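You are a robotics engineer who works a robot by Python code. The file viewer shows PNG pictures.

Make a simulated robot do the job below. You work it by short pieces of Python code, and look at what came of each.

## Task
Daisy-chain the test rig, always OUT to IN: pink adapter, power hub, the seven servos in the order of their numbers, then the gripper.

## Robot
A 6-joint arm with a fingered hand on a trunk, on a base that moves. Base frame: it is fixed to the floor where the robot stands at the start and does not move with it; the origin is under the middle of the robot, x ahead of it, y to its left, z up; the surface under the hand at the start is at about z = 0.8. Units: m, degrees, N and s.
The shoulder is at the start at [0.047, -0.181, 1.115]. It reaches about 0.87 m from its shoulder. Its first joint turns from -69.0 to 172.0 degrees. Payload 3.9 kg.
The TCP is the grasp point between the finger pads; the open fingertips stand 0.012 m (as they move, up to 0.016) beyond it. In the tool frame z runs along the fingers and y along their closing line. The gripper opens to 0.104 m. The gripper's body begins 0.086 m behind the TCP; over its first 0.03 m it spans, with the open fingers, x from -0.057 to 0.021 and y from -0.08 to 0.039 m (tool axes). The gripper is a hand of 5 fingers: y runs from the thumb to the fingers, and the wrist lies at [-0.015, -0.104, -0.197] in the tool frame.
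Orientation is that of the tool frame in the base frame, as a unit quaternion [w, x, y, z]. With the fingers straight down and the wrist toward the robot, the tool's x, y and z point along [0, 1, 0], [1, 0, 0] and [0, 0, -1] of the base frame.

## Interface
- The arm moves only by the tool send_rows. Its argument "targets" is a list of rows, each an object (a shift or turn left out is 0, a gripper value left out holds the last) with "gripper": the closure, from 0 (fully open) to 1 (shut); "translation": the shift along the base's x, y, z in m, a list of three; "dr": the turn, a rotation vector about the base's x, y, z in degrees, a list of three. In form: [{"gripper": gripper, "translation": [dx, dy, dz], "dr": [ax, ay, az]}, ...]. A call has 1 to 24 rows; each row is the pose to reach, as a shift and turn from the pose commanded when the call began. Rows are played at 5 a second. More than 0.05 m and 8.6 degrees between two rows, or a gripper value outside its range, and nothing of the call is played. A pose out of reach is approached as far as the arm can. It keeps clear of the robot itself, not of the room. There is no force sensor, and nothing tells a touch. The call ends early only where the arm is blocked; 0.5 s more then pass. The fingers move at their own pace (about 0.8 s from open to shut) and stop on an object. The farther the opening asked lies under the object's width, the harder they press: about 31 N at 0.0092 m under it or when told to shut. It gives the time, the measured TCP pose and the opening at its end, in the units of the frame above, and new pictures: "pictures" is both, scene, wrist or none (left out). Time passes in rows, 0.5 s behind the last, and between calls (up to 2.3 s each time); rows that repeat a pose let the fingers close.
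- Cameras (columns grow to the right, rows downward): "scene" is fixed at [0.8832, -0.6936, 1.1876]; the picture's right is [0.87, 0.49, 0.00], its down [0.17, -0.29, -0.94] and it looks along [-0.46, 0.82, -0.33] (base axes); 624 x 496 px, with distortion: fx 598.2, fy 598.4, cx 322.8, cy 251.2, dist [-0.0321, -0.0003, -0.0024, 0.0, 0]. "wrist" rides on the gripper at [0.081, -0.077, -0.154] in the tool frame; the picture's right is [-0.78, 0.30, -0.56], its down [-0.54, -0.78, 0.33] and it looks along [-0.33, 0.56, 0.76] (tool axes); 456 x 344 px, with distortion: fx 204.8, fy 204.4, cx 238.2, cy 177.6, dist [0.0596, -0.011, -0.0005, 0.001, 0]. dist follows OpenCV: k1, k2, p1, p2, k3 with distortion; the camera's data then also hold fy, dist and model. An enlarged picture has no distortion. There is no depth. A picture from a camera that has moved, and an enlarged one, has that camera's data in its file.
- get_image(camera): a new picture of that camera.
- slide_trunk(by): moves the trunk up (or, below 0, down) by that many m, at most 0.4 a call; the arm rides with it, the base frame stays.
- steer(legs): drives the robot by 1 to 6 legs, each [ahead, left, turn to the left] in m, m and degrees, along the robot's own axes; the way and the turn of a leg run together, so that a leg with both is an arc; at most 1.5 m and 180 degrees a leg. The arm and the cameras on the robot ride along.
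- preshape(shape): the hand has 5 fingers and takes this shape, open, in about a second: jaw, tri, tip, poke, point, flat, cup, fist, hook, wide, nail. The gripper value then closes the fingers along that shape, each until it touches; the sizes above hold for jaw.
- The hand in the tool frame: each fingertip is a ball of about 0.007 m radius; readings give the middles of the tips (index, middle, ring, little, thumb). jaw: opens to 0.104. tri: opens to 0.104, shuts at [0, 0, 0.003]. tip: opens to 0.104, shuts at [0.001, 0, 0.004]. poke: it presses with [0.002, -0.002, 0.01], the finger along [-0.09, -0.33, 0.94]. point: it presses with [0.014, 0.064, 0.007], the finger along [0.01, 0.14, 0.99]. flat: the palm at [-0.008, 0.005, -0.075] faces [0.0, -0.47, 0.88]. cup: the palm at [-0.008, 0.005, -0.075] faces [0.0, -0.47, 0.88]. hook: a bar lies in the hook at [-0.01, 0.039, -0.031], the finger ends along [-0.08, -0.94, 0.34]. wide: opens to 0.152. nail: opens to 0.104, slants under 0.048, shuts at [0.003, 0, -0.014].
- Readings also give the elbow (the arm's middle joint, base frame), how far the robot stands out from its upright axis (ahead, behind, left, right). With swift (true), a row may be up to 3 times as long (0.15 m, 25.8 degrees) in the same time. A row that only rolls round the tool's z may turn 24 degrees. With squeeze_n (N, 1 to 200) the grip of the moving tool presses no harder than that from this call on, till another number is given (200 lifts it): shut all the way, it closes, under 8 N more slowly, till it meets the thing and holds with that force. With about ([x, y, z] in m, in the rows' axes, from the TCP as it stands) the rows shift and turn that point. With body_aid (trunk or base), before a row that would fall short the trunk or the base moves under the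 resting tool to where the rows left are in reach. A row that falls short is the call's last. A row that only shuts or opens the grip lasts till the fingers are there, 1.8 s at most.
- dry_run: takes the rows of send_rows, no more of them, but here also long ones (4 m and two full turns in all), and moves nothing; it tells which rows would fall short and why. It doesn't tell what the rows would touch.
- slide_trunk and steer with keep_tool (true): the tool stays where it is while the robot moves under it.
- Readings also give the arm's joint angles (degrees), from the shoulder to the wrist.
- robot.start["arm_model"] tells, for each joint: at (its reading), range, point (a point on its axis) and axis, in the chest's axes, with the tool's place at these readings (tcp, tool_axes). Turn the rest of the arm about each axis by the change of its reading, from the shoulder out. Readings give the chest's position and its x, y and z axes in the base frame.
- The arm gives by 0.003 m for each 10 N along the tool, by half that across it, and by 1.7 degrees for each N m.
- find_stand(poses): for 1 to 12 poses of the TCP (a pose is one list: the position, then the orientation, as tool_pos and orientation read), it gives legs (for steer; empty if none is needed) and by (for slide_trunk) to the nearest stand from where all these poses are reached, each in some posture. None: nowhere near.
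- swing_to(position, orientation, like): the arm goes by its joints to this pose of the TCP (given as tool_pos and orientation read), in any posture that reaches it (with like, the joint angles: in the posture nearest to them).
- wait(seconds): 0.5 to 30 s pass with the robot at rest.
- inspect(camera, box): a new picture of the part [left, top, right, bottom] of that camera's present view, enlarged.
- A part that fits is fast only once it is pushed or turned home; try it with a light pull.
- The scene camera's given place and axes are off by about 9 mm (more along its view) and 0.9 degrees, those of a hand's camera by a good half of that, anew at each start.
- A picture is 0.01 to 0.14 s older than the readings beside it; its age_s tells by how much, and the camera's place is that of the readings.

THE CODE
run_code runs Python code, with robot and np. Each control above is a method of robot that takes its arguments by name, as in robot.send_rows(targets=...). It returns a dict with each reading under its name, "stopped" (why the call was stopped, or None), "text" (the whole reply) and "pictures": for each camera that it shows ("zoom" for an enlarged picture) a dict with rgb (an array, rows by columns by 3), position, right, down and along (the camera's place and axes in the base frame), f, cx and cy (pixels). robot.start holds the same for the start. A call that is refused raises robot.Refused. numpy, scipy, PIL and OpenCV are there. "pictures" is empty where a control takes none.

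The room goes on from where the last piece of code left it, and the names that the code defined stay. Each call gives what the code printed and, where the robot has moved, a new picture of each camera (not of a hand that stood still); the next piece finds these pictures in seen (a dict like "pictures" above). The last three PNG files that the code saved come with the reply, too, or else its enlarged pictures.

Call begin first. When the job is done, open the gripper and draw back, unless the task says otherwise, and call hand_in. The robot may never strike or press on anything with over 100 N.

Request:
begin()

```text
The code runs in /workdir/runs/start0.
t: 0.0
tool_pos: [0.4726, -0.3348, 1.0653]
orientation: [-0.002, 0.707, 0.707, 0.0]
grip_width: 0.1035
shape: jaw
fingertips: [[0.0064, 0.0576, 0.0031], [-0.0105, 0.0589, 0.0041], [-0.0288, 0.0586, 0.0], [-0.0437, 0.0572, -0.0186], [-0.0004, -0.0595, 0.0019]]
joint angles: [10.0, 132.3, 0.0, 128.0, 97.4, -37.7, 48.2]
elbow: [0.0732, -0.4269, 1.337]
trunk travel left (down, up): [-0.225, 0.232]
robot x, y, heading: [0.0, -0.0019, -0.1]
stands out: [0.549, 0.284, 0.284, 0.511]
chest position: [0.0086, -0.0042, 1.1193]
chest axes: [[0.9898, 0.0005, -0.1424], [0.0, 1.0, 0.0033], [0.1424, -0.0033, 0.9898]]
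at 0 s; pictures: scene, wrist
```

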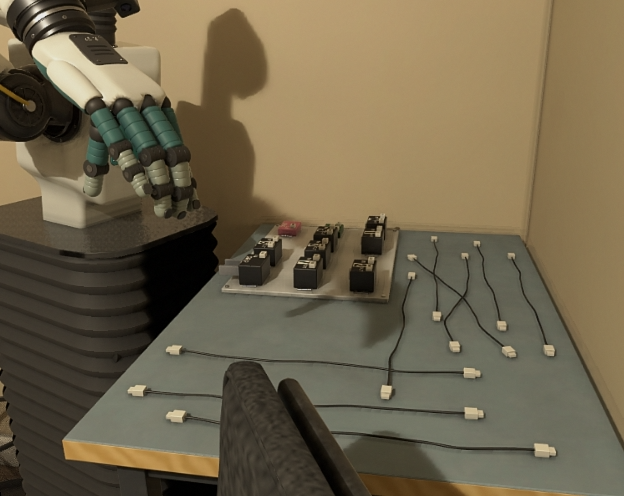

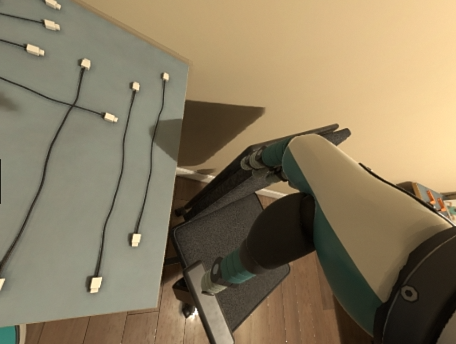

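```python
import json
print({k:v for k,v in robot.start.items() if k not in ('pictures','text')})
for c,p in robot.start['pictures'].items():
    print(c,{k:v for k,v in p.items() if k!='rgb'})
from PIL import Image
r=robot.inspect(camera='scene',box=[210,195,410,320])
print(r.keys()); print({k:v for k,v in r['pictures']['zoom'].items() if k!='rgb'}, r['pictures']['zoom']['rgb'].shape)
r=robot.inspect(camera='scene',box=[370,220,570,420])
r=robot.inspect(camera='scene',box=[100,320,320,460])
```

```text
{'stopped': None, 't': 0.0, 'tool_pos': [0.4726, -0.3348, 1.0653], 'orientation': [-0.002, 0.707, 0.707, 0.0], 'grip_width': 0.1035, 'shape': 'jaw', 'fingertips': [[0.0064, 0.0576, 0.0031], [-0.0105, 0.0589, 0.0041], [-0.0288, 0.0586, 0.0], [-0.0437, 0.0572, -0.0186], [-0.0004, -0.0595, 0.0019]], 'joint angles': [10.0, 132.3, 0.0, 128.0, 97.4, -37.7, 48.2], 'elbow': [0.0732, -0.4269, 1.337], 'trunk travel left (down, up)': [-0.225, 0.232], 'robot x, y, heading': [0.0, -0.0019, -0.1], 'stands out': [0.549, 0.284, 0.284, 0.511], 'chest position': [0.0086, -0.0042, 1.1193], 'chest axes': [[0.9898, 0.0005, -0.1424], [0.0, 1.0, 0.0033], [0.1424, -0.0033, 0.9898]], 'arm_model': {'at': [10.03, 132.26, 0.0, 127.98, 97.41, -37.72, 48.22], 'range': [[-66.0, 170.0], [-23.0, 147.0], [0.0, 0.0], [2.0, 144.0], [-164.0, 164.0], [-115.0, 115.0], [-172.0, 172.0]], 'point': [[0.0386, -0.1079, 0.0013], [0.0385, -0.1776, 0.0015], [0.0268, -0.2508, 0.0675], [0.0288, -0.4217, 0.2267], [0.1264, -0.3951, 0.2193], [0.3338, -0.3425, 0.1964], [0.3728, -0.3427, 0.1576]], 'axis': [[-0.0005, -1.0, 0.0033], [-0.9845, -0.0001, -0.1752], [0.0, 0.0, 0.0], [-0.1294, 0.675, 0.7264], [0.8488, 0.4541, -0.2709], [0.5251, -0.6637, 0.5327], [0.7094, -0.0044, -0.7048]], 'slides': [False, False, False, False, False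, False, False], 'tcp': [0.4653, -0.3285, 0.0159], 'tool_axes': [[0.0007, 1.0, -0.0055], [0.9898, 0.0001, 0.1424], [0.1424, -0.0056, -0.9898]]}}
scene {'position': array([ 0.8832, -0.6936,  1.1876]), 'right': array([0.8701, 0.4929, 0.    ]), 'down': array([ 0.165 , -0.2913, -0.9423]), 'along': array([-0.4644,  0.8199, -0.3348]), 'f': 598.2, 'cx': 322.8, 'cy': 251.2, 'fy': 598.4, 'dist': array([-0.0321, -0.0003, -0.0024,  0.    ,  0.    ]), 'model': 'radial', 'age_s': 0.029}
wrist {'position': array([ 0.3957, -0.2551,  1.2188]), 'right': array([ 0.2968, -0.7761,  0.5564]), 'down': array([-0.7776, -0.5346, -0.3309]), 'along': array([ 0.5543, -0.3344, -0.7622]), 'f': 204.8, 'cx': 238.2, 'cy': 177.6, 'fy': 204.4, 'dist': array([ 0.0596, -0.011 , -0.0005,  0.001 ,  0.    ]), 'model': 'radial', 'age_s': 0.046}
dict_keys(['stopped', 'text', '3.11 times; it has an f, cx and cy of its own', 'pictures'])
{'position': array([ 0.8832, -0.6936,  1.1876]), 'right': array([0.8701, 0.4929, 0.    ]), 'down': array([ 0.165 , -0.2913, -0.9423]), 'along': array([-0.4644,  0.8199, -0.3348]), 'f': 1862.7, 'cx': 351.8, 'cy': 228.2, 'age_s': 0.029} (497, 624, 3)
at 0 s; pictures: 002_zoom.png, 003_zoom.png, 004_zoom.png
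```

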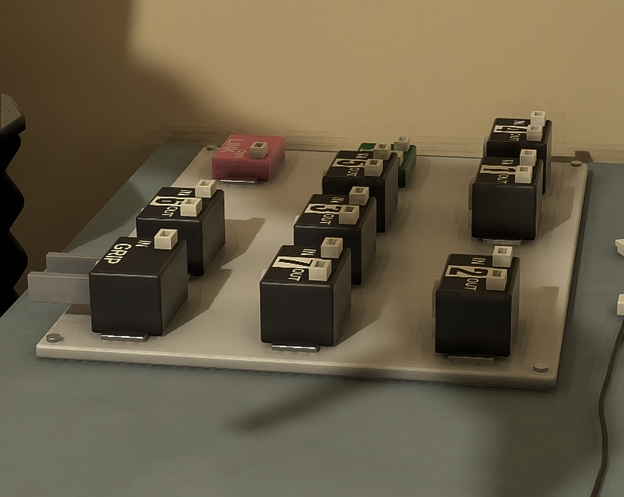

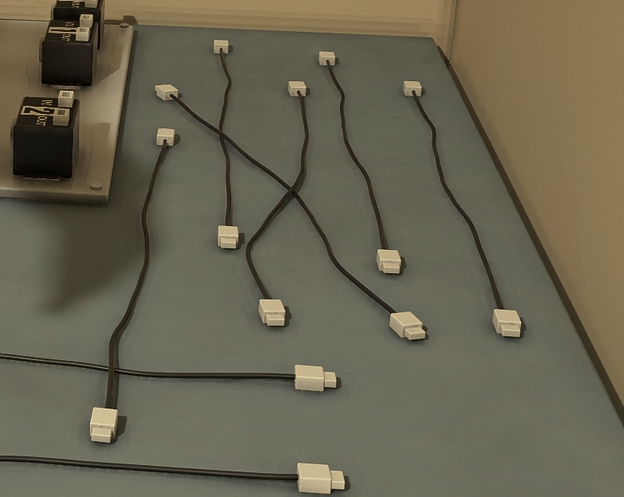

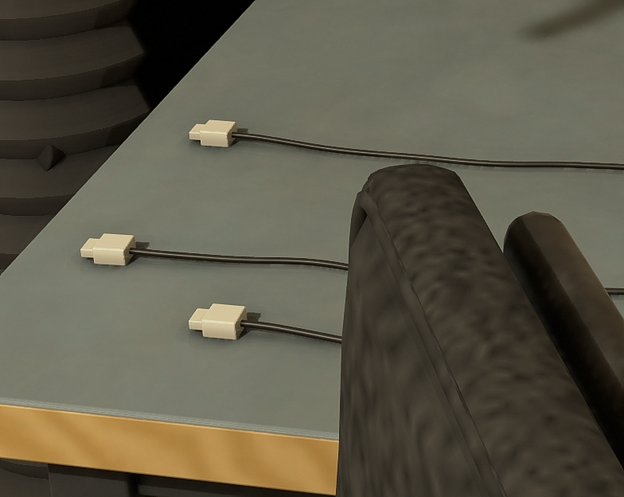

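```python
import cv2, time
from scipy.spatial.transform import Rotation as Rot
np.set_printoptions(precision=4,suppress=True,linewidth=150)
def camK(p):
    K=np.array([[p['f'],0,p['cx']],[0,p.get('fy',p['f']),p['cy']],[0,0,1.]])
    d=np.array(p.get('dist',np.zeros(5)),float)
    return K,d
def camR(p):
    M=np.stack([p['right'],p['down'],p['along']],1)
    U,_,Vt=np.linalg.svd(M); return U@Vt
def ray(p,uv):
    K,d=camK(p)
    n=cv2.undistortPoints(np.array(uv,float).reshape(-1,1,2),K,d).reshape(-1,2)
    v=np.c_[n,np.ones(len(n))]@camR(p).T
    return v/np.linalg.norm(v,axis=1,keepdims=True)
def onz(p,uv,z):
    v=ray(p,uv); o=np.array(p['position'])
    return o+v*((z-o[2])/v[:,2])[:,None]
def proj(p,P):
    K,d=camK(p); Pc=(np.array(P,float).reshape(-1,3)-p['position'])@camR(p)
    return cv2.projectPoints(Pc,np.zeros(3),np.zeros(3),K,d)[0].reshape(-1,2)
S0=robot.start['pictures']['scene']; W0=robot.start['pictures']['wrist']
print('table',onz(S0,[[63,441],[260,224],[520,236],[620,470]],0.8))
print('board',onz(S0,[[222,290],[388,298],[399,229],[275,223]],0.81))
print('plugs',onz(S0,[[174,350],[472,373],[137,390],[473,413],[177,416],[544,451],[387,392],[412,275],[412,258],[509,352],[435,239],[436,316],[465,256],[455,347],[477,244],[502,326],[511,256],[549,350]],0.805))
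print('wrist plugs',onz(W0,[[95,285],[135,240],[165,76],[135,87],[86,64],[110,118],[35,50]],0.805))
print(onz(W0,[[160,307],[188,64]],0.8))
r=robot.inspect(camera='scene',box=[230,235,330,300])
r=robot.inspect(camera='scene',box=[270,205,400,260])
r=robot.inspect(camera='scene',box=[440,330,530,400])
```

```text
table [[ 0.4009 -0.3837  0.8   ]
 [ 0.1354  0.3437  0.8   ]
 [ 0.6579  0.5405  0.8   ]
 [ 0.9033 -0.1506  0.8   ]]
board [[ 0.3107 -0.0092  0.81  ]
 [ 0.5537  0.0927  0.81  ]
 [ 0.4303  0.4315  0.81  ]
 [ 0.1788  0.3391  0.81  ]]
plugs [[ 0.3735 -0.1884  0.805 ]
 [ 0.729  -0.0528  0.805 ]
 [ 0.4022 -0.2815  0.805 ]
 [ 0.754  -0.1339  0.805 ]
 [ 0.4776 -0.2968  0.805 ]
 [ 0.8341 -0.1631  0.805 ]
 [ 0.6555 -0.1416  0.805 ]
 [ 0.5462  0.2125  0.805 ]
 [ 0.5148  0.2919  0.805 ]
 [ 0.7561  0.0217  0.805 ]
 [ 0.5142  0.4196  0.805 ]
 [ 0.6368  0.0781  0.805 ]
 [ 0.5974  0.3508  0.805 ]
 [ 0.6904  0.0006  0.805 ]
 [ 0.5975  0.4305  0.805 ]
 [ 0.7296  0.0926  0.805 ]
 [ 0.6728  0.393   0.805 ]
 [ 0.8009  0.0525  0.805 ]]
wrist plugs [[ 0.3826 -0.2808  0.805 ]
 [ 0.4589 -0.2952  0.805 ]
 [ 0.8266 -0.152   0.805 ]
 [ 0.7407 -0.1255  0.805 ]
 [ 0.7143 -0.042   0.805 ]
 [ 0.6394 -0.1351  0.805 ]
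 [ 0.6744  0.0151  0.805 ]]
[[ 0.3829 -0.389   0.8   ]
 [ 0.926  -0.1711  0.8   ]]
at 0 s; pictures: 005_zoom.png, 006_zoom.png, 007_zoom.png
```

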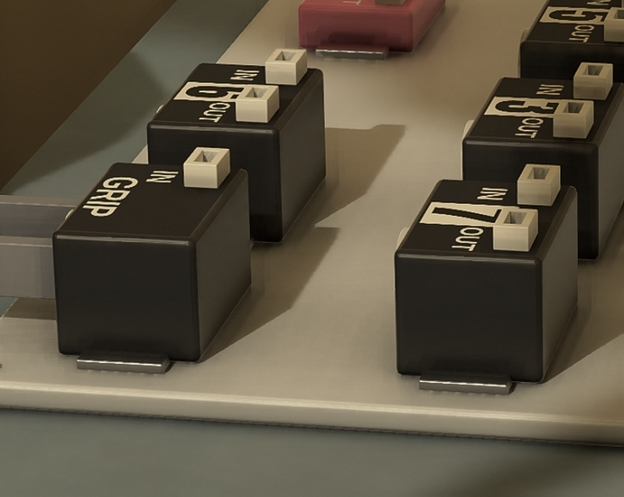

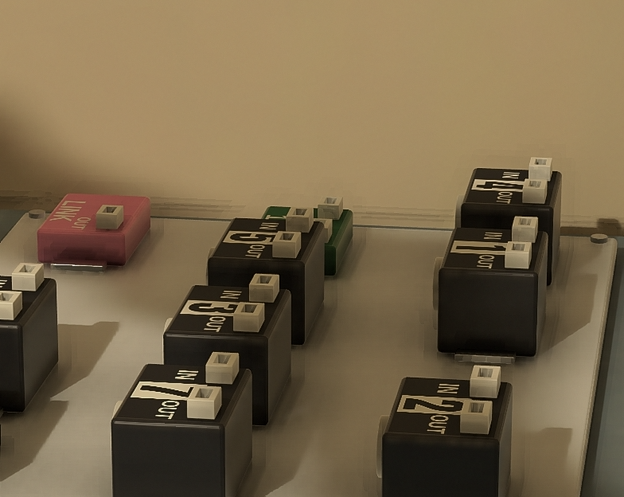

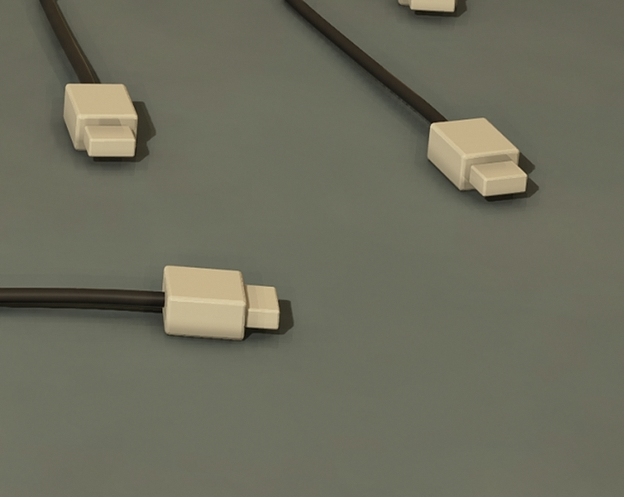

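```python
def show(r,keys=('t','stopped','tool_pos','orientation','grip_width','fingertips','joint angles')):
    print({k:r.get(k) for k in keys})
r=robot.preshape(shape='tip'); show(r)
z=robot.inspect(camera='scene',box=[20,40,260,240])
r=robot.send_rows(targets=[{'gripper':0.87}]); show(r); print(r['text'])
z=robot.inspect(camera='scene',box=[20,40,260,240])
z=robot.inspect(camera='wrist',box=[180,140,380,320])
```

```text
{'t': 0.9, 'stopped': None, 'tool_pos': [0.4727, -0.3348, 1.0655], 'orientation': [-0.002, 0.707, 0.707, 0.0], 'grip_width': 0.1033, 'fingertips': [[-0.0003, 0.0581, 0.0027], [-0.009, -0.0041, -0.0414], [-0.0242, -0.0073, -0.0504], [-0.0364, -0.0095, -0.0553], [-0.0004, -0.0595, 0.0019]], 'joint angles': [10.0, 132.4, 0.0, 127.9, 97.7, -37.6, 48.1]}
{'t': 3.9, 'stopped': None, 'tool_pos': [0.4721, -0.3336, 1.0672], 'orientation': [-0.002, 0.707, 0.707, 0.0], 'grip_width': 0.0152, 'fingertips': [[0.0012, 0.014, 0.0035], [-0.0078, -0.0038, -0.0462], [-0.0252, -0.0078, -0.0558], [-0.037, -0.0085, -0.0622], [-0.0002, -0.0145, 0.0036]], 'joint angles': [10.1, 133.1, 0.0, 127.9, 98.4, -37.3, 47.9]}
t: 3.9
tool_pos: [0.4721, -0.3336, 1.0672]
orientation: [-0.002, 0.707, 0.707, 0.0]
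grip_width: 0.0152
shape: tip
fingertips: [[0.0012, 0.014, 0.0035], [-0.0078, -0.0038, -0.0462], [-0.0252, -0.0078, -0.0558], [-0.037, -0.0085, -0.0622], [-0.0002, -0.0145, 0.0036]]
joint angles: [10.1, 133.1, 0.0, 127.9, 98.4, -37.3, 47.9]
elbow: [0.0672, -0.4228, 1.3431]
joints allow a turn about the tool's z of: [30.0, -10.0]
trunk travel left (down, up): [-0.225, 0.232]
robot x, y, heading: [0.0, -0.0019, -0.1]
stands out: [0.515, 0.284, 0.284, 0.507]
chest position: [0.0085, -0.0041, 1.1193]
chest axes: [[0.9898, 0.0005, -0.1423], [0.0, 1.0, 0.0032], [0.1423, -0.0032, 0.9898]]
at 4 s; pictures: scene, wrist, 009_zoom.png, 011_zoom.png, 012_zoom.png
```

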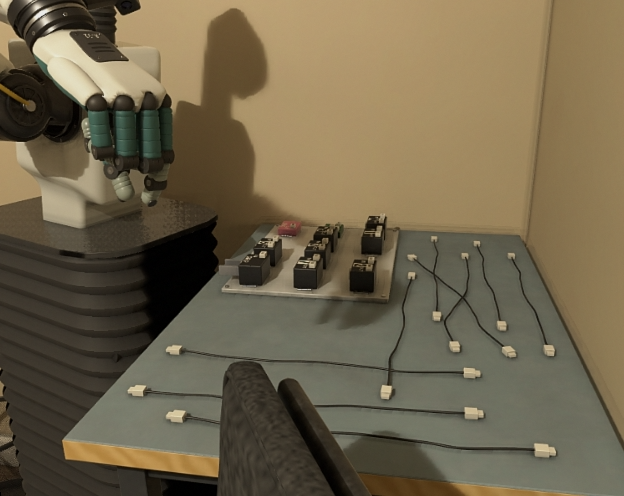

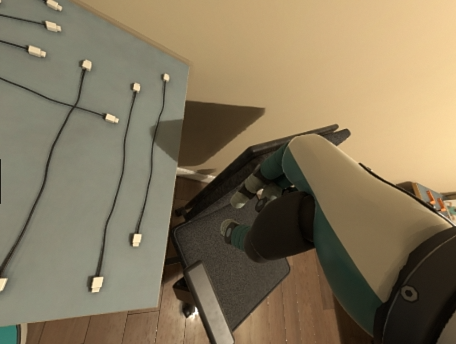

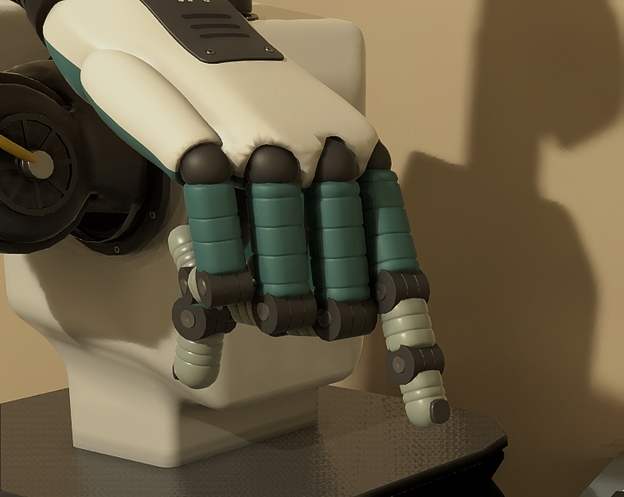

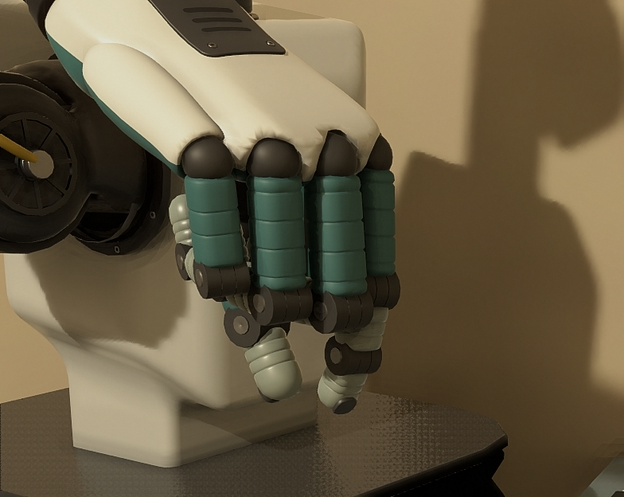

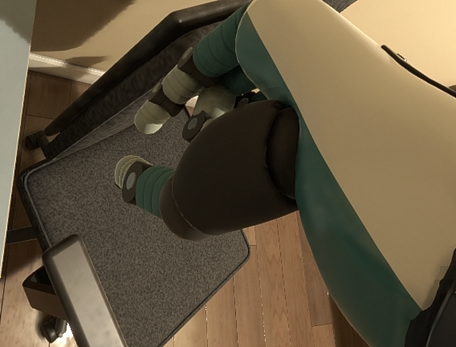

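```python
from scipy.optimize import least_squares
AM=robot.start['arm_model']
q0=np.array(AM['at']); QR=np.array(AM['range']); PT=np.array(AM['point']); AX=np.array(AM['axis'])
AXn=np.array([a/np.linalg.norm(a) if np.linalg.norm(a)>0 else a for a in AX])
def ortho(M):
    U,_,Vt=np.linalg.svd(M); return U@Vt
T0R=ortho(np.array(AM['tool_axes']).T); T0p=np.array(AM['tcp'])
def rv(v): return cv2.Rodrigues(np.array(v,float))[0]
def fk_c(q,full=False):
    R=np.eye(3); t=np.zeros(3); pts=[];axs=[]
    for i in range(7):
        pts.append(R@PT[i]+t); axs.append(R@AXn[i])
        if i==2: continue
        Ri=rv(AXn[i]*np.radians(q[i]-q0[i]))
        t=R@(PT[i]-Ri@PT[i])+t; R=R@Ri
    if full: return R@T0p+t,R@T0R,np.array(pts),np.array(axs)
    return R@T0p+t,R@T0R
def q2R(q): return Rot.from_quat([q[1],q[2],q[3],q[0]]).as_matrix()
def R2q(R):
    x=Rot.from_matrix(R).as_quat(); return [float(x[3]),float(x[0]),float(x[1]),float(x[2])]
def logR(R): return Rot.from_matrix(R).as_rotvec()
last=r
def chest(r=None):
    r=r or last
    return np.array(r['chest position']),ortho(np.array(r['chest axes']).T)
def fk(q,ch=None):
    cp,cR=ch or chest(); p,R=fk_c(q); return cp+cR@p,cR@R
IDX=[0,1,3,4,5,6]
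def ik1(p,R,qs,ch=None,it=60):
    cp,cR=ch or chest(); pc=cR.T@(np.array(p)-cp); Rc=cR.T@R
    q=np.array(qs,float)
    for k in range(it):
        pp,RR,pts,axs=fk_c(q,True)
        e=np.r_[pc-pp,0.3*cv2.Rodrigues(Rc@RR.T)[0].ravel()]
        if np.linalg.norm(e)<1e-4: return q,0.
        J=np.array([np.r_[np.cross(axs[i],pp-pts[i]),0.3*axs[i]] for i in IDX]).T
        dq=np.linalg.solve(J.T@J+1e-4*np.eye(6),J.T@e)
        m=np.abs(dq).max()
        if m>0.4: dq*=0.4/m
        q[IDX]+=np.degrees(dq); q=np.clip(q,QR[:,0],QR[:,1])
    return q,np.linalg.norm(e)
def margin(q): return min(min(q[i]-QR[i,0],QR[i,1]-q[i]) for i in IDX)
rng=np.random.default_rng(0)
SEEDS=[q0]+[np.array([a,b,0,90,c,d,e]) for a,b in((20,100),(20,20),(100,40)) for c,d,e in ((90,-40,50),(-90,40,-130),(0,50,0),(0,-50,0),(90,50,-90),(-90,-50,90))]
def ikall(p,R,ch=None):
    out=[]
    for s in SEEDS:
        q,e=ik1(p,R,s,ch,40)
        if e<1e-3 and not any(np.abs(q-o).max()<2 for o in out): out.append(q)
    return sorted(out,key=lambda q:-margin(q))
print(fk(r['joint angles']), r['tool_pos'])
TH=np.radians(21.5); U=np.array([np.cos(TH),np.sin(TH),0]); V=np.array([-np.sin(TH),np.cos(TH),0]); Z=np.array([0,0,1.])
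def hd(deg): return np.array([np.cos(np.radians(deg)),np.sin(np.radians(deg)),0])
def Rtilt(yaw_y,a):
    # tool y horizontal along heading yaw_y; a>0: +x (index) side down
    y=hd(yaw_y); n=np.cross(y,Z); a=np.radians(a)
    z=-np.cos(a)*Z+np.sin(a)*n; return np.stack([np.cross(y,z),y,z],1)
t=time.time()
for name,p in (('board',[0.37,0.21,0.865]),('right',[0.6,-0.15,0.81]),('far',[0.65,0.15,0.81])):
  for a in (45,0,-45):
    print(name,a,[(yy,[int(margin(q)) for q in ikall(p,Rtilt(21.5+yy,a))]) for yy in range(-180,180,45)])
print(time.time()-t)
```

```text
(array([ 0.471 , -0.3313,  1.0699]), array([[ 0.0004,  1.    , -0.0007],
       [ 1.    , -0.0004, -0.0021],
       [-0.0021, -0.0007, -1.    ]])) [0.4721, -0.3336, 1.0672]
board 45 [(-180, []), (-135, []), (-90, []), (-45, []), (0, []), (45, []), (90, []), (135, [])]
board 0 [(-180, []), (-135, []), (-90, []), (-45, []), (0, []), (45, []), (90, []), (135, [])]
board -45 [(-180, []), (-135, []), (-90, []), (-45, []), (0, []), (45, []), (90, []), (135, [])]
right 45 [(-180, []), (-135, []), (-90, []), (-45, []), (0, []), (45, [17, 12]), (90, [29, 21]), (135, [0])]
right 0 [(-180, []), (-135, []), (-90, [6, 0]), (-45, [3]), (0, [15, 9]), (45, [19, 9]), (90, [4]), (135, [])]
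right -45 [(-180, []), (-135, []), (-90, [8]), (-45, [24, 23]), (0, [26, 10]), (45, []), (90, []), (135, [])]
far 45 [(-180, []), (-135, []), (-90, []), (-45, []), (0, []), (45, []), (90, [6]), (135, [])]
far 0 [(-180, []), (-135, []), (-90, []), (-45, []), (0, []), (45, [6]), (90, []), (135, [])]
far -45 [(-180, []), (-135, []), (-90, []), (-45, []), (0, [3, 1]), (45, []), (90, []), (135, [])]
38.30980610847473
at 4 s; pictures: none, as the robot has not moved
```

```python
def brot(ax,ang):
    K=np.array([[0,-ax[2],ax[1]],[ax[2],0,-ax[0]],[-ax[1],ax[0],0]])
    return np.eye(3)+np.sin(ang)[:,None,None]*K+(1-np.cos(ang))[:,None,None]*(K@K)
def bfk(Q):
    N=len(Q); R=np.tile(np.eye(3),(N,1,1)); t=np.zeros((N,3)); pts=[];axs=[]
    for i in IDX:
        pts.append(R@PT[i]+t); axs.append(R@AXn[i])
        Ri=brot(AXn[i],np.radians(Q[:,i]-q0[i]))
        t=np.einsum('nij,nj->ni',R,PT[i]-Ri@PT[i])+t; R=R@Ri
    return R@T0p+t,R@T0R,np.stack(pts,1),np.stack(axs,1)
def bik(Pc,Rc,Q,it=30):
    Q=np.array(Q,float); act=np.arange(len(Q)); err=np.ones(len(Q))
    for k in range(it):
        pp,RR,pts,axs=bfk(Q[act])
        e=np.c_[Pc[act]-pp,0.3*Rot.from_matrix(Rc[act]@RR.transpose(0,2,1)).as_rotvec()]
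        err[act]=np.linalg.norm(e,axis=1); m=err[act]>2e-4
        if not m.any(): break
        act=act[m]; e=e[m]; pp=pp[m]; pts=pts[m]; axs=axs[m]
        Jt=np.concatenate([np.cross(axs,pp[:,None]-pts),0.3*axs],2)
        dq=np.linalg.solve(Jt@Jt.transpose(0,2,1)+1e-4*np.eye(6),(Jt@e[:,:,None]))[:,:,0]
        dq*=np.minimum(1,0.6/np.abs(dq).max(1))[:,None]
        Qa=Q[act]; Qa[:,IDX]+=np.degrees(dq); Q[act]=np.clip(Qa,QR[:,0],QR[:,1])
    return Q,err
def bmargin(Q): return np.minimum(Q-QR[:,0],QR[:,1]-Q)[:,IDX].min(1)
SE=np.array([q0]+[[a,b,0,90,c,d,e] for a,b in((20,100),(30,30)) for c,d,e in ((90,-40,50),(-90,40,-130),(0,50,0),(0,-50,0))],float)
def best_ik(Ps,Rs,ch,seeds=SE):
    cp,cR=ch; Pc=(np.array(Ps)-cp)@cR; Rc=cR.T@np.array(Rs); n=len(Pc); s=len(seeds)
    Q,e=bik(np.repeat(Pc,s,0),np.repeat(Rc,s,0),np.tile(seeds,(n,1)))
    m=np.where(e<1e-3,bmargin(Q),-1).reshape(n,s); b=m.argmax(1)
    return Q.reshape(n,s,7)[np.arange(n),b],m.max(1)
def uvz(u,v,z): return u*U+v*V+z*Z
def touv(P): P=np.array(P); return P@np.stack([U,V,Z],1)
print(touv(onz(S0,[[63,441],[260,224],[520,236],[620,470]],0.8)))
print(touv(onz(S0,[[222,290],[388,298],[399,229],[275,223]],0.81)))
CH0=chest()
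def chest_at(x,y,h,dz):
    Rz=rv([0,0,np.radians(h)]); return np.array([x,y,dz])+Rz@CH0[0],Rz@CH0[1]
for dz in (0.1,0,-0.1,-0.2):
  ch=chest_at(0,0,0,dz); print('dz',dz)
  for name,p in (('board',uvz(.42,.05,0.865)),('right',uvz(0.5,-0.35,0.81)),('far',uvz(0.66,-0.05,0.81))):
    for a in (45,0,-45):
      yy=np.arange(-180,180,30)
      Q,m=best_ik([p]*len(yy),[Rtilt(21.5+y,a) for y in yy],ch)
      print('  ',name,a,{int(y):int(k) for y,k in zip(yy,m) if k>=0})
print(robot.find_stand(poses=[list(uvz(.42,.05,0.865))+R2q(Rtilt(21.5-90,-45))]))
print(robot.find_stand(poses=[list(uvz(.42,.05,0.865))+R2q(Rtilt(21.5+90,45))]))
```

```text
[[ 0.2324 -0.504   0.8   ]
 [ 0.252   0.2701  0.8   ]
 [ 0.8102  0.2617  0.8   ]
 [ 0.7853 -0.4712  0.8   ]]
[[ 0.2857 -0.1225  0.81  ]
 [ 0.5491 -0.1167  0.81  ]
 [ 0.5585  0.2438  0.81  ]
 [ 0.2906  0.25    0.81  ]]
dz 0.1
   board 45 {}
   board 0 {}
   board -45 {}
   right 45 {-60: 1, 30: 4, 60: 36, 90: 37, 120: 15}
   right 0 {-120: 5, -90: 1, -60: 2, -30: 7, 0: 15, 30: 25, 60: 24, 90: 9}
   right -45 {-150: 1, -120: 2, -90: 1, -60: 14, -30: 29, 0: 35}
   far 45 {90: 3}
   far 0 {30: 0}
   far -45 {0: 0}
dz 0
   board 45 {}
   board 0 {}
   board -45 {}
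   right 45 {30: 0, 60: 33, 90: 29, 120: 6}
   right 0 {-120: 1, -60: 0, -30: 5, 0: 14, 30: 23, 60: 13, 90: 2}
   right -45 {-60: 11, -30: 31, 0: 26, 30: 9}
   far 45 {90: 1}
   far 0 {}
   far -45 {0: 0}
dz -0.1
   board 45 {}
   board 0 {}
   board -45 {}
   right 45 {60: 33, 90: 21}
   right 0 {-30: 4, 0: 6, 30: 12, 60: 3}
   right -45 {-60: 10, -30: 26, 0: 18, 30: 7}
   far 45 {90: 0, 120: 6}
   far 0 {}
   far -45 {}
dz -0.2
   board 45 {}
   board 0 {}
   board -45 {}
   right 45 {60: 21, 90: 13}
   right 0 {-30: 1, 30: 3}
   right -45 {-60: 9, -30: 28, 0: 11, 30: 1}
   far 45 {120: 6}
   far 0 {}
   far -45 {0: 4}
{'stopped': None, 'text': 'legs: [[-0.075, -0.075, 0.0], [0.0, 0.0, 90.0]]\nby: 0.0', 'legs': [[-0.075, -0.075, 0.0], [0.0, 0.0, 90.0]], 'by': 0.0, 'pictures': {}}
{'stopped': None, 'text': 'legs: [[0.0, -0.075, 0.0], [0.0, 0.0, 60.0]]\nby: 0.0', 'legs': [[0.0, -0.075, 0.0], [0.0, 0.0, 60.0]], 'by': 0.0, 'pictures': {}}
at 4 s; pictures: scene, wrist
```

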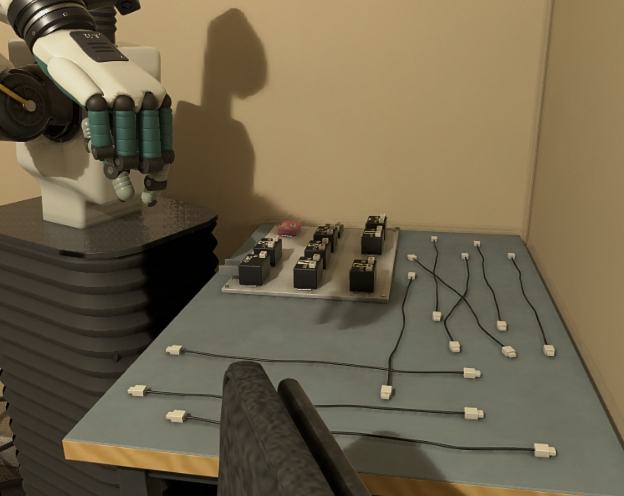

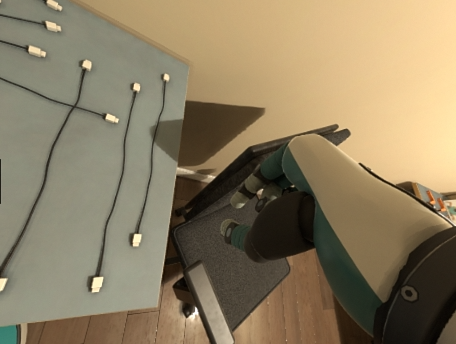

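```python
def pose(r=None):
    r=r or last; return np.array(r['tool_pos']),q2R(r['orientation'])
PICS={}
def upd(r):
    global last
    if 'tool_pos' in r: last=r
    for k,v in r.get('pictures',{}).items(): PICS[k]=v
    if r.get('stopped'): print('STOPPED:',r['stopped'])
    return r
def path_check(p0,R0,p1,R1,qs=None,ch=None,n=None):
    ch=ch or chest(); q=np.array(last['joint angles'] if qs is None else qs,float)
    w=logR(R1@R0.T); n=n or max(2,int(np.ceil(max(np.linalg.norm(p1-p0)/0.03,np.degrees(np.linalg.norm(w))/6))))
    mm=99; jump=0
    for s in np.linspace(0,1,n+1)[1:]:
        qn,e=ik1(p0+s*(p1-p0),rv(w*s)@R0,q,ch,30)
        if e>1e-3: return False,s,qn,-1
        jump=max(jump,np.abs(qn-q).max()); q=qn; mm=min(mm,margin(q))
    return True,jump,q,mm
def move(p1,R1=None,g=None,step=0.04,rstep=7,pics=None,check=True,hold=0,**kw):
    p0,R0=pose(); p1=np.array(p1,float); R1=R0 if R1 is None else R1
    if check:
        c=path_check(p0,R0,p1,R1)
        if not c[0]: raise RuntimeError('path not feasible at s=%.2f q=%s'%(c[1],c[2]))
    while True:
        w=np.degrees(logR(R1@R0.T)); d=p1-p0
        n=max(1,int(np.ceil(max(np.linalg.norm(d)/step,np.linalg.norm(w)/rstep))))
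        m=min(n,24-hold)
        rows=[{'translation':list(map(float,d*k/n)),'dr':list(map(float,w*k/n))} for k in range(1,m+1)]
        if m==n: rows+=[dict(rows[-1]) for _ in range(hold)]
        if g is not None:
            for x in rows: x['gripper']=float(g)
        a=dict(targets=rows,**kw)
        if pics and m==n: a['pictures']=pics
        r=upd(robot.send_rows(**a))
        if m==n or r['stopped']: break
        p0,R0=pose()
    pe,Re=pose()
    return r
def st():
    p,R=pose(); print('t',last['t'],'uvz',touv(p),'w',last['grip_width'],'q',last['joint angles'],'base',last['robot x, y, heading'],'trunk',last['trunk travel left (down, up)'])
def img(cam):
    r=robot.get_image(camera=cam); p=r['pictures'][cam]; PICS[cam]=p; return p
def zoom(cam,box):
    return robot.inspect(camera=cam,box=[int(round(b)) for b in box])['pictures']['zoom']
p0,R0=pose()
for yaw,a in ((70,10),(70,30),(90,30),(100,40)):
    print(yaw,a,path_check(p0,R0,uvz(0.42,-0.3,1.05),Rtilt(yaw,a)))
```

```text
70 10 (False, np.float64(0.25), array([  3.7414, 147.    ,   0.    , 125.6978, 134.1618, -17.1435,  10.6506]), -1)
70 30 (False, np.float64(0.6153846153846154), array([  0.8313, 147.    ,   0.    , 134.979 ,  63.1114,  -6.5699,  50.2755]), -1)
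90 30 (False, np.float64(0.375), array([  4.928 , 147.    ,   0.    , 132.1202, 112.857 ,  -9.8701,  12.9376]), -1)
100 40 (False, np.float64(0.6666666666666666), array([  0.886 , 141.9376,   0.    , 135.9615,  80.9928,   3.7267,   7.8638]), -1)
at 4 s; pictures: none, as the robot has not moved
```

```python
import matplotlib
```

```text
Traceback (most recent call last):
  File "code7", line 2, in <module>
    import matplotlib
ModuleNotFoundError: No module named 'matplotlib'
at 4 s; pictures: none, as the robot has not moved
```

```python
for j2 in (-20,0,20,40,60,80,100,120,135,147):
    row=[]
    for j4 in (5,30,60,90,120,140):
        q=q0.copy(); q[1]=j2;q[3]=j4;q[0]=0
        _,_,pts,_=fk_c(q,True); w=pts[5]-np.array([0.0386,0,0.0013]); e=pts[3]-np.array([0.0386,0,0.0013])
        row.append('r%.2f y%.2f a%4.0f'%(np.hypot(w[0],w[2]),w[1],np.degrees(np.arctan2(w[2],w[0]))))
    print(j2,' | '.join(row),' elbow',e)
z=zoom('scene',[0,120,300,360])
z=zoom('scene',[0,260,300,496])
```

```text
-20 r0.60 y0.05 a -93 | r0.61 y0.05 a -80 | r0.58 y0.02 a -65 | r0.52 y-0.03 a -50 | r0.41 y-0.08 a -35 | r0.33 y-0.12 a -26  elbow [ 0.0302 -0.0655 -0.3111]
0 r0.64 y-0.17 a -93 | r0.65 y-0.17 a -81 | r0.61 y-0.17 a -66 | r0.54 y-0.17 a -52 | r0.43 y-0.17 a -37 | r0.33 y-0.17 a -28  elbow [ 0.0301 -0.1788 -0.3307]
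20 r0.60 y-0.39 a -93 | r0.61 y-0.39 a -80 | r0.58 y-0.36 a -65 | r0.52 y-0.32 a -50 | r0.42 y-0.26 a -36 | r0.33 y-0.22 a -27  elbow [ 0.0301 -0.2919 -0.3103]
40 r0.50 y-0.59 a -94 | r0.50 y-0.58 a -78 | r0.50 y-0.53 a -60 | r0.47 y-0.44 a -44 | r0.39 y-0.34 a -31 | r0.32 y-0.27 a -23  elbow [ 0.0299 -0.3912 -0.2525]
60 r0.33 y-0.73 a -96 | r0.34 y-0.73 a -72 | r0.38 y-0.66 a -49 | r0.40 y-0.54 a -33 | r0.36 y-0.40 a -22 | r0.31 y-0.31 a -16  elbow [ 0.0298 -0.4648 -0.1642]
80 r0.12 y-0.81 a-107 | r0.15 y-0.81 a -49 | r0.27 y-0.73 a -23 | r0.34 y-0.59 a -13 | r0.34 y-0.43 a  -9 | r0.30 y-0.33 a  -7  elbow [ 0.0297 -0.5037 -0.0561]
100 r0.11 y-0.81 a 108 | r0.15 y-0.81 a  46 | r0.26 y-0.73 a  20 | r0.34 y-0.59 a  11 | r0.34 y-0.43 a   7 | r0.30 y-0.33 a   4  elbow [ 0.0296 -0.5033  0.0589]
120 r0.32 y-0.74 a  96 | r0.33 y-0.73 a  72 | r0.37 y-0.67 a  48 | r0.39 y-0.55 a  32 | r0.36 y-0.41 a  20 | r0.30 y-0.32 a  14  elbow [ 0.0295 -0.4636  0.1667]
135 r0.45 y-0.63 a  94 | r0.46 y-0.63 a  77 | r0.46 y-0.58 a  58 | r0.44 y-0.48 a  42 | r0.38 y-0.37 a  28 | r0.31 y-0.29 a  20  elbow [ 0.0294 -0.4108  0.2351]
147 r0.54 y-0.53 a  94 | r0.54 y-0.53 a  79 | r0.53 y-0.49 a  62 | r0.48 y-0.41 a  47 | r0.40 y-0.32 a  32 | r0.32 y-0.27 a  24  elbow [ 0.0294 -0.3568  0.2784]
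at 4 s; pictures: 017_zoom.png, 018_zoom.png
```

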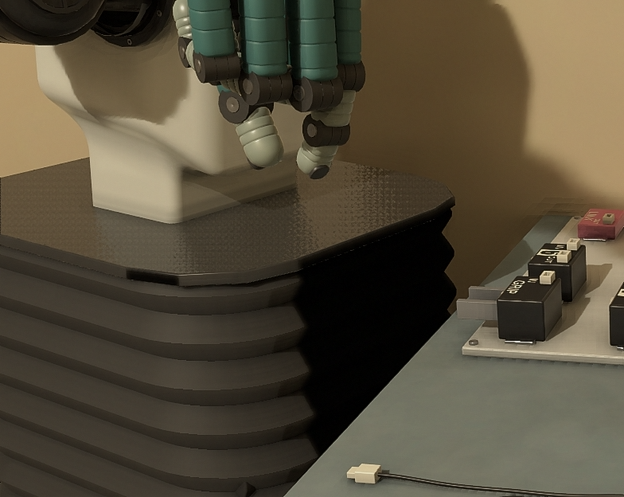

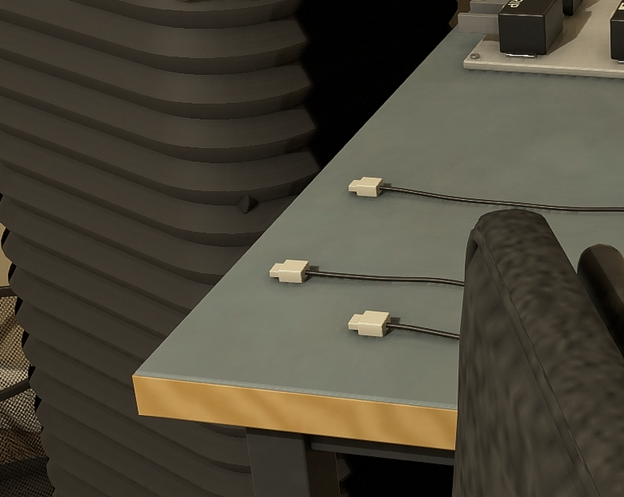

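```python
pts=[[455,200],[445,187],[300,277],[255,283],[180,281],[130,273],[0,233],[340,160]]
for zz in (0.82,0.85,0.88,0.9,0.92):
    P=onz(z0:=zoom('scene',[0,120,300,360]) if zz==0.82 else z0,pts,zz); print(zz,P[:,:2].round(3).tolist())
```

```text
0.82 [[0.063, 0.288], [0.021, 0.323], [0.098, 0.03], [0.076, -0.0], [0.015, -0.029], [-0.041, -0.037], [-0.251, -0.022], [-0.166, 0.355]]
0.85 [[0.13, 0.208], [0.091, 0.24], [0.162, -0.029], [0.141, -0.057], [0.086, -0.083], [0.034, -0.09], [-0.159, -0.077], [-0.08, 0.27]]
0.88 [[0.197, 0.128], [0.162, 0.157], [0.226, -0.088], [0.207, -0.113], [0.156, -0.137], [0.11, -0.144], [-0.066, -0.132], [0.006, 0.184]]
0.9 [[0.242, 0.075], [0.209, 0.102], [0.269, -0.127], [0.251, -0.151], [0.204, -0.174], [0.16, -0.18], [-0.004, -0.168], [0.063, 0.127]]
0.92 [[0.286, 0.021], [0.256, 0.047], [0.312, -0.167], [0.295, -0.189], [0.251, -0.21], [0.21, -0.215], [0.057, -0.205], [0.12, 0.07]]
at 4 s; pictures: 019_zoom.png
```

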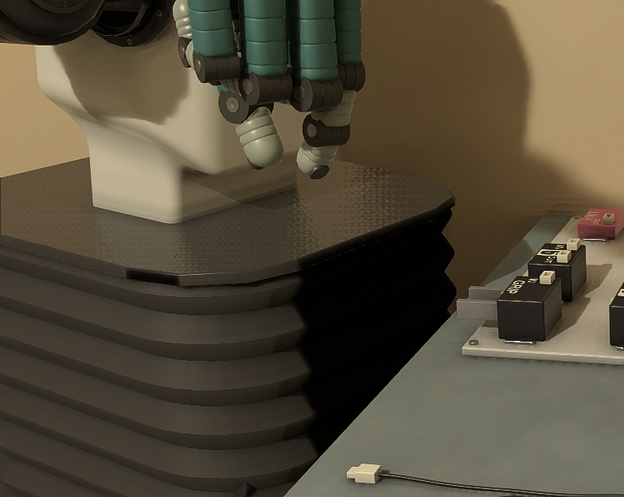

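```python
socks=[(0.345,-0.07),(0.345,0.03),(0.345,0.2),(0.43,-0.09),(0.43,0.1),(0.43,0.2),(0.53,-0.09),(0.53,0.1),(0.53,0.2)]
def ch_uv(u0,v0,h,dz):
    p=uvz(u0,v0,0); return chest_at(p[0],p[1],h,dz)
t=time.time()
res=[]
for ysign in (90,-90):
  Ri=Rtilt(21.5+ysign,-45)
  for h in (21.5,45,70,90,111.5,130):
    for dz in (0,0.2):
      best=[]
      for u0 in (-0.15,-0.03,0.05):
        if u0>0 and h!=111.5: continue
        for v0 in (-0.4,-0.3,-0.2,-0.1,0):
            Q,m=best_ik([uvz(a,b,0.865) for a,b in socks],[Ri]*9,ch_uv(u0,v0,h,dz))
            best.append(((m>3).sum(),np.sum(m),u0,v0,m.astype(int).tolist()))
      best.sort(reverse=True); print(ysign,h,dz,best[0][2:],best[1][2:])
print(time.time()-t)
```

```text
90 21.5 0 (-0.15, -0.1, [-1, 0, -1, -1, -1, -1, -1, -1, -1]) (-0.15, -0.2, [0, -1, -1, -1, -1, -1, -1, -1, -1])
90 21.5 0.2 (-0.03, -0.1, [1, 6, -1, -1, -1, -1, -1, -1, -1]) (-0.03, -0.2, [6, -1, -1, -1, -1, -1, -1, -1, -1])
90 45 0 (-0.03, 0, [22, -1, -1, 13, -1, 1, -1, 0, -1]) (-0.03, -0.4, [6, 0, -1, 14, -1, -1, -1, -1, -1])
90 45 0.2 (-0.03, 0, [5, 1, 16, -1, 13, 16, -1, -1, -1]) (-0.03, -0.1, [1, 11, 12, 7, 16, -1, -1, -1, -1])
90 70 0 (-0.03, -0.2, [29, 17, 8, 34, 13, 19, 11, 13, -1]) (-0.03, -0.1, [-1, 29, 8, -1, 17, 13, 20, 6, 13])
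90 70 0.2 (-0.03, 0, [25, 38, 24, 35, 26, 23, 8, 13, -1]) (-0.03, -0.1, [38, 31, 29, 32, 23, 28, 11, -1, -1])
90 90 0 (-0.03, -0.4, [27, 25, 30, 42, 22, -1, 23, -1, -1]) (-0.03, -0.3, [-1, 27, 22, -1, 26, 22, 29, 16, -1])
90 90 0.2 (-0.03, -0.2, [35, 40, 38, 43, 39, 33, 31, -1, -1]) (-0.03, -0.1, [-1, 35, 47, 17, 47, 39, 26, 28, -1])
90 111.5 0 (0.05, -0.4, [-1, -1, 39, -1, 45, 37, -1, 44, 28]) (-0.03, -0.3, [-1, -1, 44, -1, -1, 48, -1, 32, 22])
90 111.5 0.2 (0.05, -0.3, [7, 35, 55, -1, 46, 55, 14, 42, -1]) (0.05, -0.4, [35, 42, 49, 33, 55, -1, 47, -1, -1])
90 130 0 (-0.03, -0.4, [-1, -1, -1, -1, -1, 25, -1, 4, -1]) (-0.15, -0.4, [-1, -1, 38, -1, -1, -1, -1, -1, -1])
90 130 0.2 (-0.03, -0.3, [-1, -1, 46, -1, 24, 21, 8, -1, -1]) (-0.03, -0.4, [-1, 16, 48, -1, 21, -1, -1, -1, -1])
-90 21.5 0 (-0.03, 0, [-1, -1, -1, -1, -1, -1, -1, -1, -1]) (-0.03, -0.1, [-1, -1, -1, -1, -1, -1, -1, -1, -1])
-90 21.5 0.2 (-0.15, 0, [-1, -1, -1, -1, -1, -1, 5, -1, -1]) (-0.03, 0, [-1, -1, -1, -1, -1, -1, -1, -1, -1])
-90 45 0 (-0.15, 0, [-1, -1, -1, 9, -1, -1, 19, 5, 0]) (-0.15, -0.1, [-1, -1, -1, 0, -1, -1, 16, 0, -1])
-90 45 0.2 (-0.15, 0, [13, -1, -1, 25, 0, -1, 28, 10, -1]) (-0.03, 0, [-1, -1, -1, 13, -1, -1, 24, -1, -1])
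-90 70 0 (-0.15, 0, [-1, 6, -1, 19, 4, 6, 21, 7, 11]) (-0.15, -0.1, [6, 1, -1, -1, 6, 5, 3, 11, 14])
-90 70 0.2 (-0.15, 0, [15, 14, 8, 13, 16, 14, 14, 18, 23]) (-0.15, -0.1, [14, 13, 5, 18, 14, 14, 17, 23, -1])
-90 90 0 (-0.15, -0.2, [-1, -1, -1, 10, -1, 0, 19, 3, 8]) (-0.15, 0, [-1, 11, -1, -1, 13, -1, -1, 22, 2])
-90 90 0.2 (-0.15, 0, [-1, 1, 5, 10, 4, 5, 11, 4, 10]) (-0.15, -0.2, [5, 4, 7, 4, 4, -1, 4, 20, -1])
-90 111.5 0 (-0.15, -0.2, [-1, 17, -1, -1, 21, 5, -1, 25, 6]) (-0.15, -0.3, [17, 5, -1, -1, 5, 2, -1, 6, -1])
-90 111.5 0.2 (-0.15, 0, [3, 7, -1, -1, 13, -1, -1, 25, 2]) (-0.15, -0.2, [-1, -1, -1, 11, -1, 4, 22, -1, -1])
-90 130 0 (-0.03, -0.3, [-1, 9, 4, -1, 8, 13, -1, -1, 14]) (-0.03, -0.4, [9, 12, -1, -1, 13, -1, -1, 14, -1])
-90 130 0.2 (-0.15, -0.1, [-1, 10, -1, -1, 10, 12, -1, 11, 14]) (-0.15, -0.2, [10, 9, -1, -1, 12, 2, -1, 14, -1])
18.269985914230347
at 4 s; pictures: none, as the robot has not moved
```

```python
# wrist camera in the tool frame (nominal)
p_,R_=pose(robot.start)
CT0=R_.T@(W0['position']-p_); CR0=R_.T@camR(W0)
print(CT0,CR0)
def sample_look(target,n=200000,zmin=1.1,qnear=None,camlim=None,wq=0.002):
    qn=np.array(last['joint angles'] if qnear is None else qnear)
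    Q=rng.uniform(QR[:,0]+10,QR[:,1]-10,(n,7)) if False else np.clip(qn+rng.normal(0,1,(n,7))*np.array([15,15,0,15,60,50,70]),QR[:,0]+8,np.maximum(QR[:,1]-8,QR[:,0]+8)); Q[:,2]=0
    p,R,pts,_=bfk(Q); cp,cR=chest(); p=p@cR.T+cp; R=cR@R
    c=p+R@CT0; Rc=R@CR0
    d=np.array(target)-c; d/=np.linalg.norm(d,axis=1,keepdims=True)
    dc=np.einsum('nji,nj->ni',Rc,d)
    want=np.array([-0.35,-0.1,1]); want/=np.linalg.norm(want)
    cost=np.arccos(np.clip(dc@want,-1,1))+wq*np.abs(Q-qn).max(1)
    ok=(p[:,2]>zmin)&(c[:,2]>zmin)
    if camlim: ok&=camlim(c,p)
    cost[~ok]=9; i=cost.argmin(); return Q[i],p[i],R[i],cost[i]
def swing(p,R,like=None):
    a=dict(position=list(map(float,p)),orientation=R2q(R))
    if like is not None: a['like']=list(map(float,like))
    return upd(robot.swing_to(**a))
for tg in ([-0.3,-0.5,0],[0.2,0.35,0.8],[0.1,-0.8,0.]):
    q,p,R,c=sample_look(tg); print(q,p,c,p+R@CT0)
```

```text
[ 0.0801 -0.0773 -0.1531] [[-0.7745 -0.5356 -0.3366]
 [ 0.2952 -0.7767  0.5564]
 [-0.5594  0.3316  0.7597]]
[  9.9276 139.       0.     114.9221 137.0366 -94.6198  18.8112] [ 0.266  -0.3973  1.1036] 0.14963536758397647 [ 0.3549 -0.3023  1.2411]
[ 40.5916 102.8322   0.     136.     156.     -70.6544  63.3912] [ 0.2602 -0.1633  1.1162] 0.15523387982574113 [ 0.3204 -0.2409  1.278 ]
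[ 24.057  138.9046   0.     132.8519 120.6883 -82.8193  15.3653] [ 0.2739 -0.3988  1.1053] 0.11859745886002286 [ 0.2797 -0.2607  1.2345]
at 4 s; pictures: none, as the robot has not moved
```

```python
q,p,R,c=sample_look([-0.2,-0.5,0]); print(q,p)
r=swing(p,R,q); st(); print(r['text'])
W1=img('wrist')
def save(name,arr,scale=1):
    im=Image.fromarray(np.ascontiguousarray(arr))
    if scale!=1: im=im.resize((int(im.width*scale),int(im.height*scale)),Image.BICUBIC)
    im.save(name+'.png')
save('w',W1['rgb'],2)
```

```text
[  30.3655  139.        0.      113.7228  139.3589 -107.        7.7169] [ 0.2092 -0.4098  1.1964]
t 7.1 uvz [ 0.0456 -0.4585  1.1968] w 0.0152 q [30.2, 140.4, 0.0, 114.0, 140.1, -106.3, 7.5] base [0.0, -0.0019, -0.1] trunk [-0.225, 0.232]
t: 7.1
tool_pos: [0.2105, -0.4099, 1.1968]
orientation: [-0.246, 0.612, 0.669, -0.341]
grip_width: 0.0152
shape: tip
fingertips: [[0.0012, 0.014, 0.0035], [-0.0078, -0.0038, -0.0462], [-0.0252, -0.0078, -0.0558], [-0.037, -0.0085, -0.0622], [-0.0002, -0.0145, 0.0036]]
joint angles: [30.2, 140.4, 0.0, 114.0, 140.1, -106.3, 7.5]
elbow: [-0.0204, -0.3939, 1.3612]
trunk travel left (down, up): [-0.225, 0.232]
robot x, y, heading: [0.0, -0.0019, -0.1]
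stands out: [0.34, 0.284, 0.284, 0.472]
chest position: [0.0082, -0.0043, 1.1201]
chest axes: [[0.9899, 0.0005, -0.1417], [0.0, 1.0, 0.0034], [0.1417, -0.0033, 0.9899]]
at 7 s; pictures: scene, wrist, w.png
```

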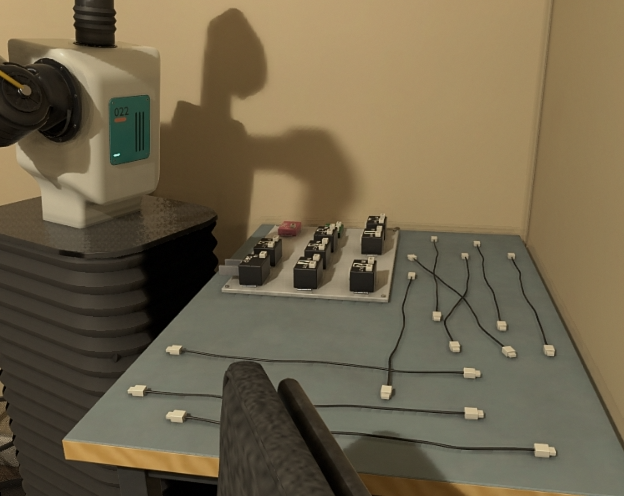

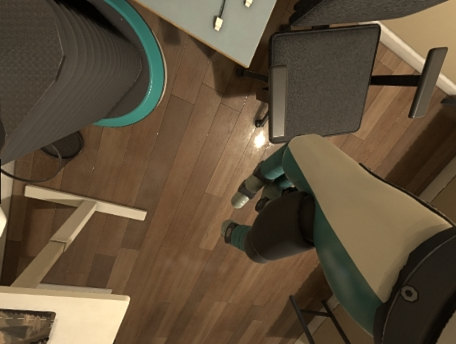

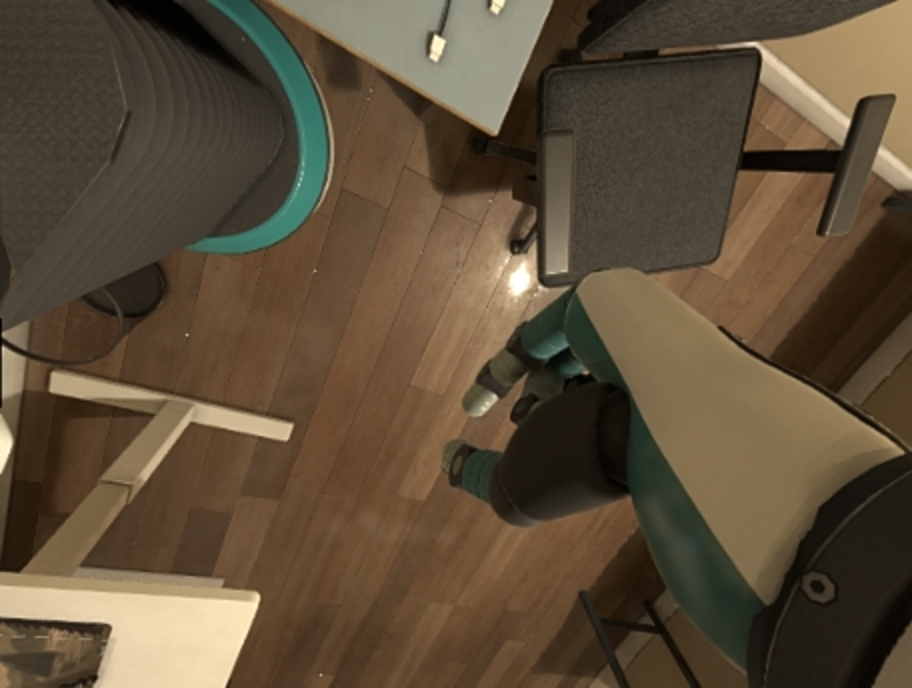

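```python
def f2(pts,z): return touv(onz(W1,np.array(pts)/2,z))[:,:2].round(3).tolist()
print('basket bottom',f2([[165,290],[130,315],[85,300]],0.0),'rim',f2([[124,320],[100,357],[50,360],[5,340]],0.3))
print('desk foot',f2([[52,380],[292,430]],0.03),'desk top',f2([[260,592],[0,575],[240,686]],0.73))
print('chair wheels',f2([[480,145],[517,248]],0.04),'seat',f2([[540,70],[540,285],[720,260],[760,50]],0.47),'arm',f2([[555,130],[555,275]],0.68))
print('base',f2([[333,160],[310,215],[250,250],[200,250],[280,40]],0.15))
print('skirting',f2([[760,85],[880,175]],0),f2([[25,330],[20,400],[0,560]],0))
print('table',f2([[497,135],[553,0],[270,0]],0.8))
print('platform',onz(W1,np.array([[110,0],[128,113],[100,165],[10,270]])/2,0.875))
q,p,R,c=sample_look([0.0,0.4,0.6],camlim=lambda c,p:(p[:,0]>0.3)&(c[:,0]>0.3)&(p[:,0]<0.55),wq=0.0005,n=400000); print(q,p,c,p+R@CT0)
```

```text
basket bottom [[-0.464, 0.052], [-0.573, 0.121], [-0.565, 0.224]] rim [[-0.432, 0.018], [-0.542, 0.049], [-0.579, 0.134], [-0.555, 0.21]]
desk foot [[-0.828, 0.257], [-0.826, -0.393]] desk top [[-0.697, -0.432], [-0.698, -0.054], [-0.983, -0.464]]
chair wheels [[0.278, -0.625], [0.064, -0.862]] seat [[0.385, -0.596], [0.034, -0.794], [0.255, -1.193], [0.605, -0.984]] arm [[0.273, -0.601], [0.083, -0.712]]
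base [[0.075, -0.281], [-0.074, -0.265], [-0.218, -0.154], [-0.263, -0.05], [0.252, -0.118]]
skirting [[0.795, -1.373], [0.797, -2.014]] [[-0.705, 0.34], [-0.942, 0.336], [-1.609, 0.339]]
table [[0.212, -0.498], [0.349, -0.499], [0.214, -0.247]]
platform [[ 0.1954 -0.0991  0.875 ]
 [ 0.1339 -0.1435  0.875 ]
 [ 0.081  -0.1489  0.875 ]
 [-0.0531 -0.1444  0.875 ]]
[  19.4586  106.3885    0.       93.4015  156.     -107.       51.182 ] [ 0.3018 -0.3731  1.1103] 0.08239665127056306 [ 0.4119 -0.4532  1.2418]
at 7 s; pictures: none, as the robot has not moved
```

```python
def base():
    x,y,h=last['robot x, y, heading']; return np.array([x,y,0.]),h
def leg_to(u0,v0,h=None):
    b,hh=base(); d=uvz(u0,v0,0)-b; Rz=rv([0,0,-np.radians(hh)]); dl=Rz@d
    return [float(dl[0]),float(dl[1]),0.0]
l=leg_to(-0.045,-0.15); print(l)
r=upd(robot.steer(legs=[l])); st()
r=upd(robot.steer(legs=[[0,0,85]])); st(); print(r['text'])
```

```text
[0.013375424913835175, -0.15413208064791298, 0.0]
t 9.2 uvz [ 0.0008 -0.608   1.196 ] w 0.0152 q [30.1, 140.3, 0.0, 113.6, 140.4, -106.5, 7.3] base [0.0157, -0.1549, -0.0] trunk [-0.225, 0.232]
t 13.0 uvz [ 0.4152 -0.1443  1.1968] w 0.0152 q [30.0, 140.5, 0.0, 113.7, 140.4, -106.5, 7.2] base [0.0125, -0.1534, 85.3] trunk [-0.225, 0.232]
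t: 13.0
tool_pos: [0.4392, 0.0179, 1.1968]
orientation: [0.047, -0.003, 0.906, -0.421]
grip_width: 0.0152
shape: tip
fingertips: [[0.0012, 0.014, 0.0035], [-0.0078, -0.0038, -0.0462], [-0.0252, -0.0078, -0.0558], [-0.037, -0.0085, -0.0622], [-0.0002, -0.0145, 0.0036]]
joint angles: [30.0, 140.5, 0.0, 113.7, 140.4, -106.5, 7.2]
elbow: [0.4022, -0.2076, 1.364]
trunk travel left (down, up): [-0.225, 0.232]
robot x, y, heading: [0.0125, -0.1534, 85.3]
stands out: [0.341, 0.308, 0.291, 0.471]
chest position: [0.0177, -0.1464, 1.1202]
chest axes: [[0.0863, 0.9861, -0.142], [-0.9961, 0.0876, 0.0033], [0.0157, 0.1412, 0.9899]]
at 13 s; pictures: scene, wrist
```

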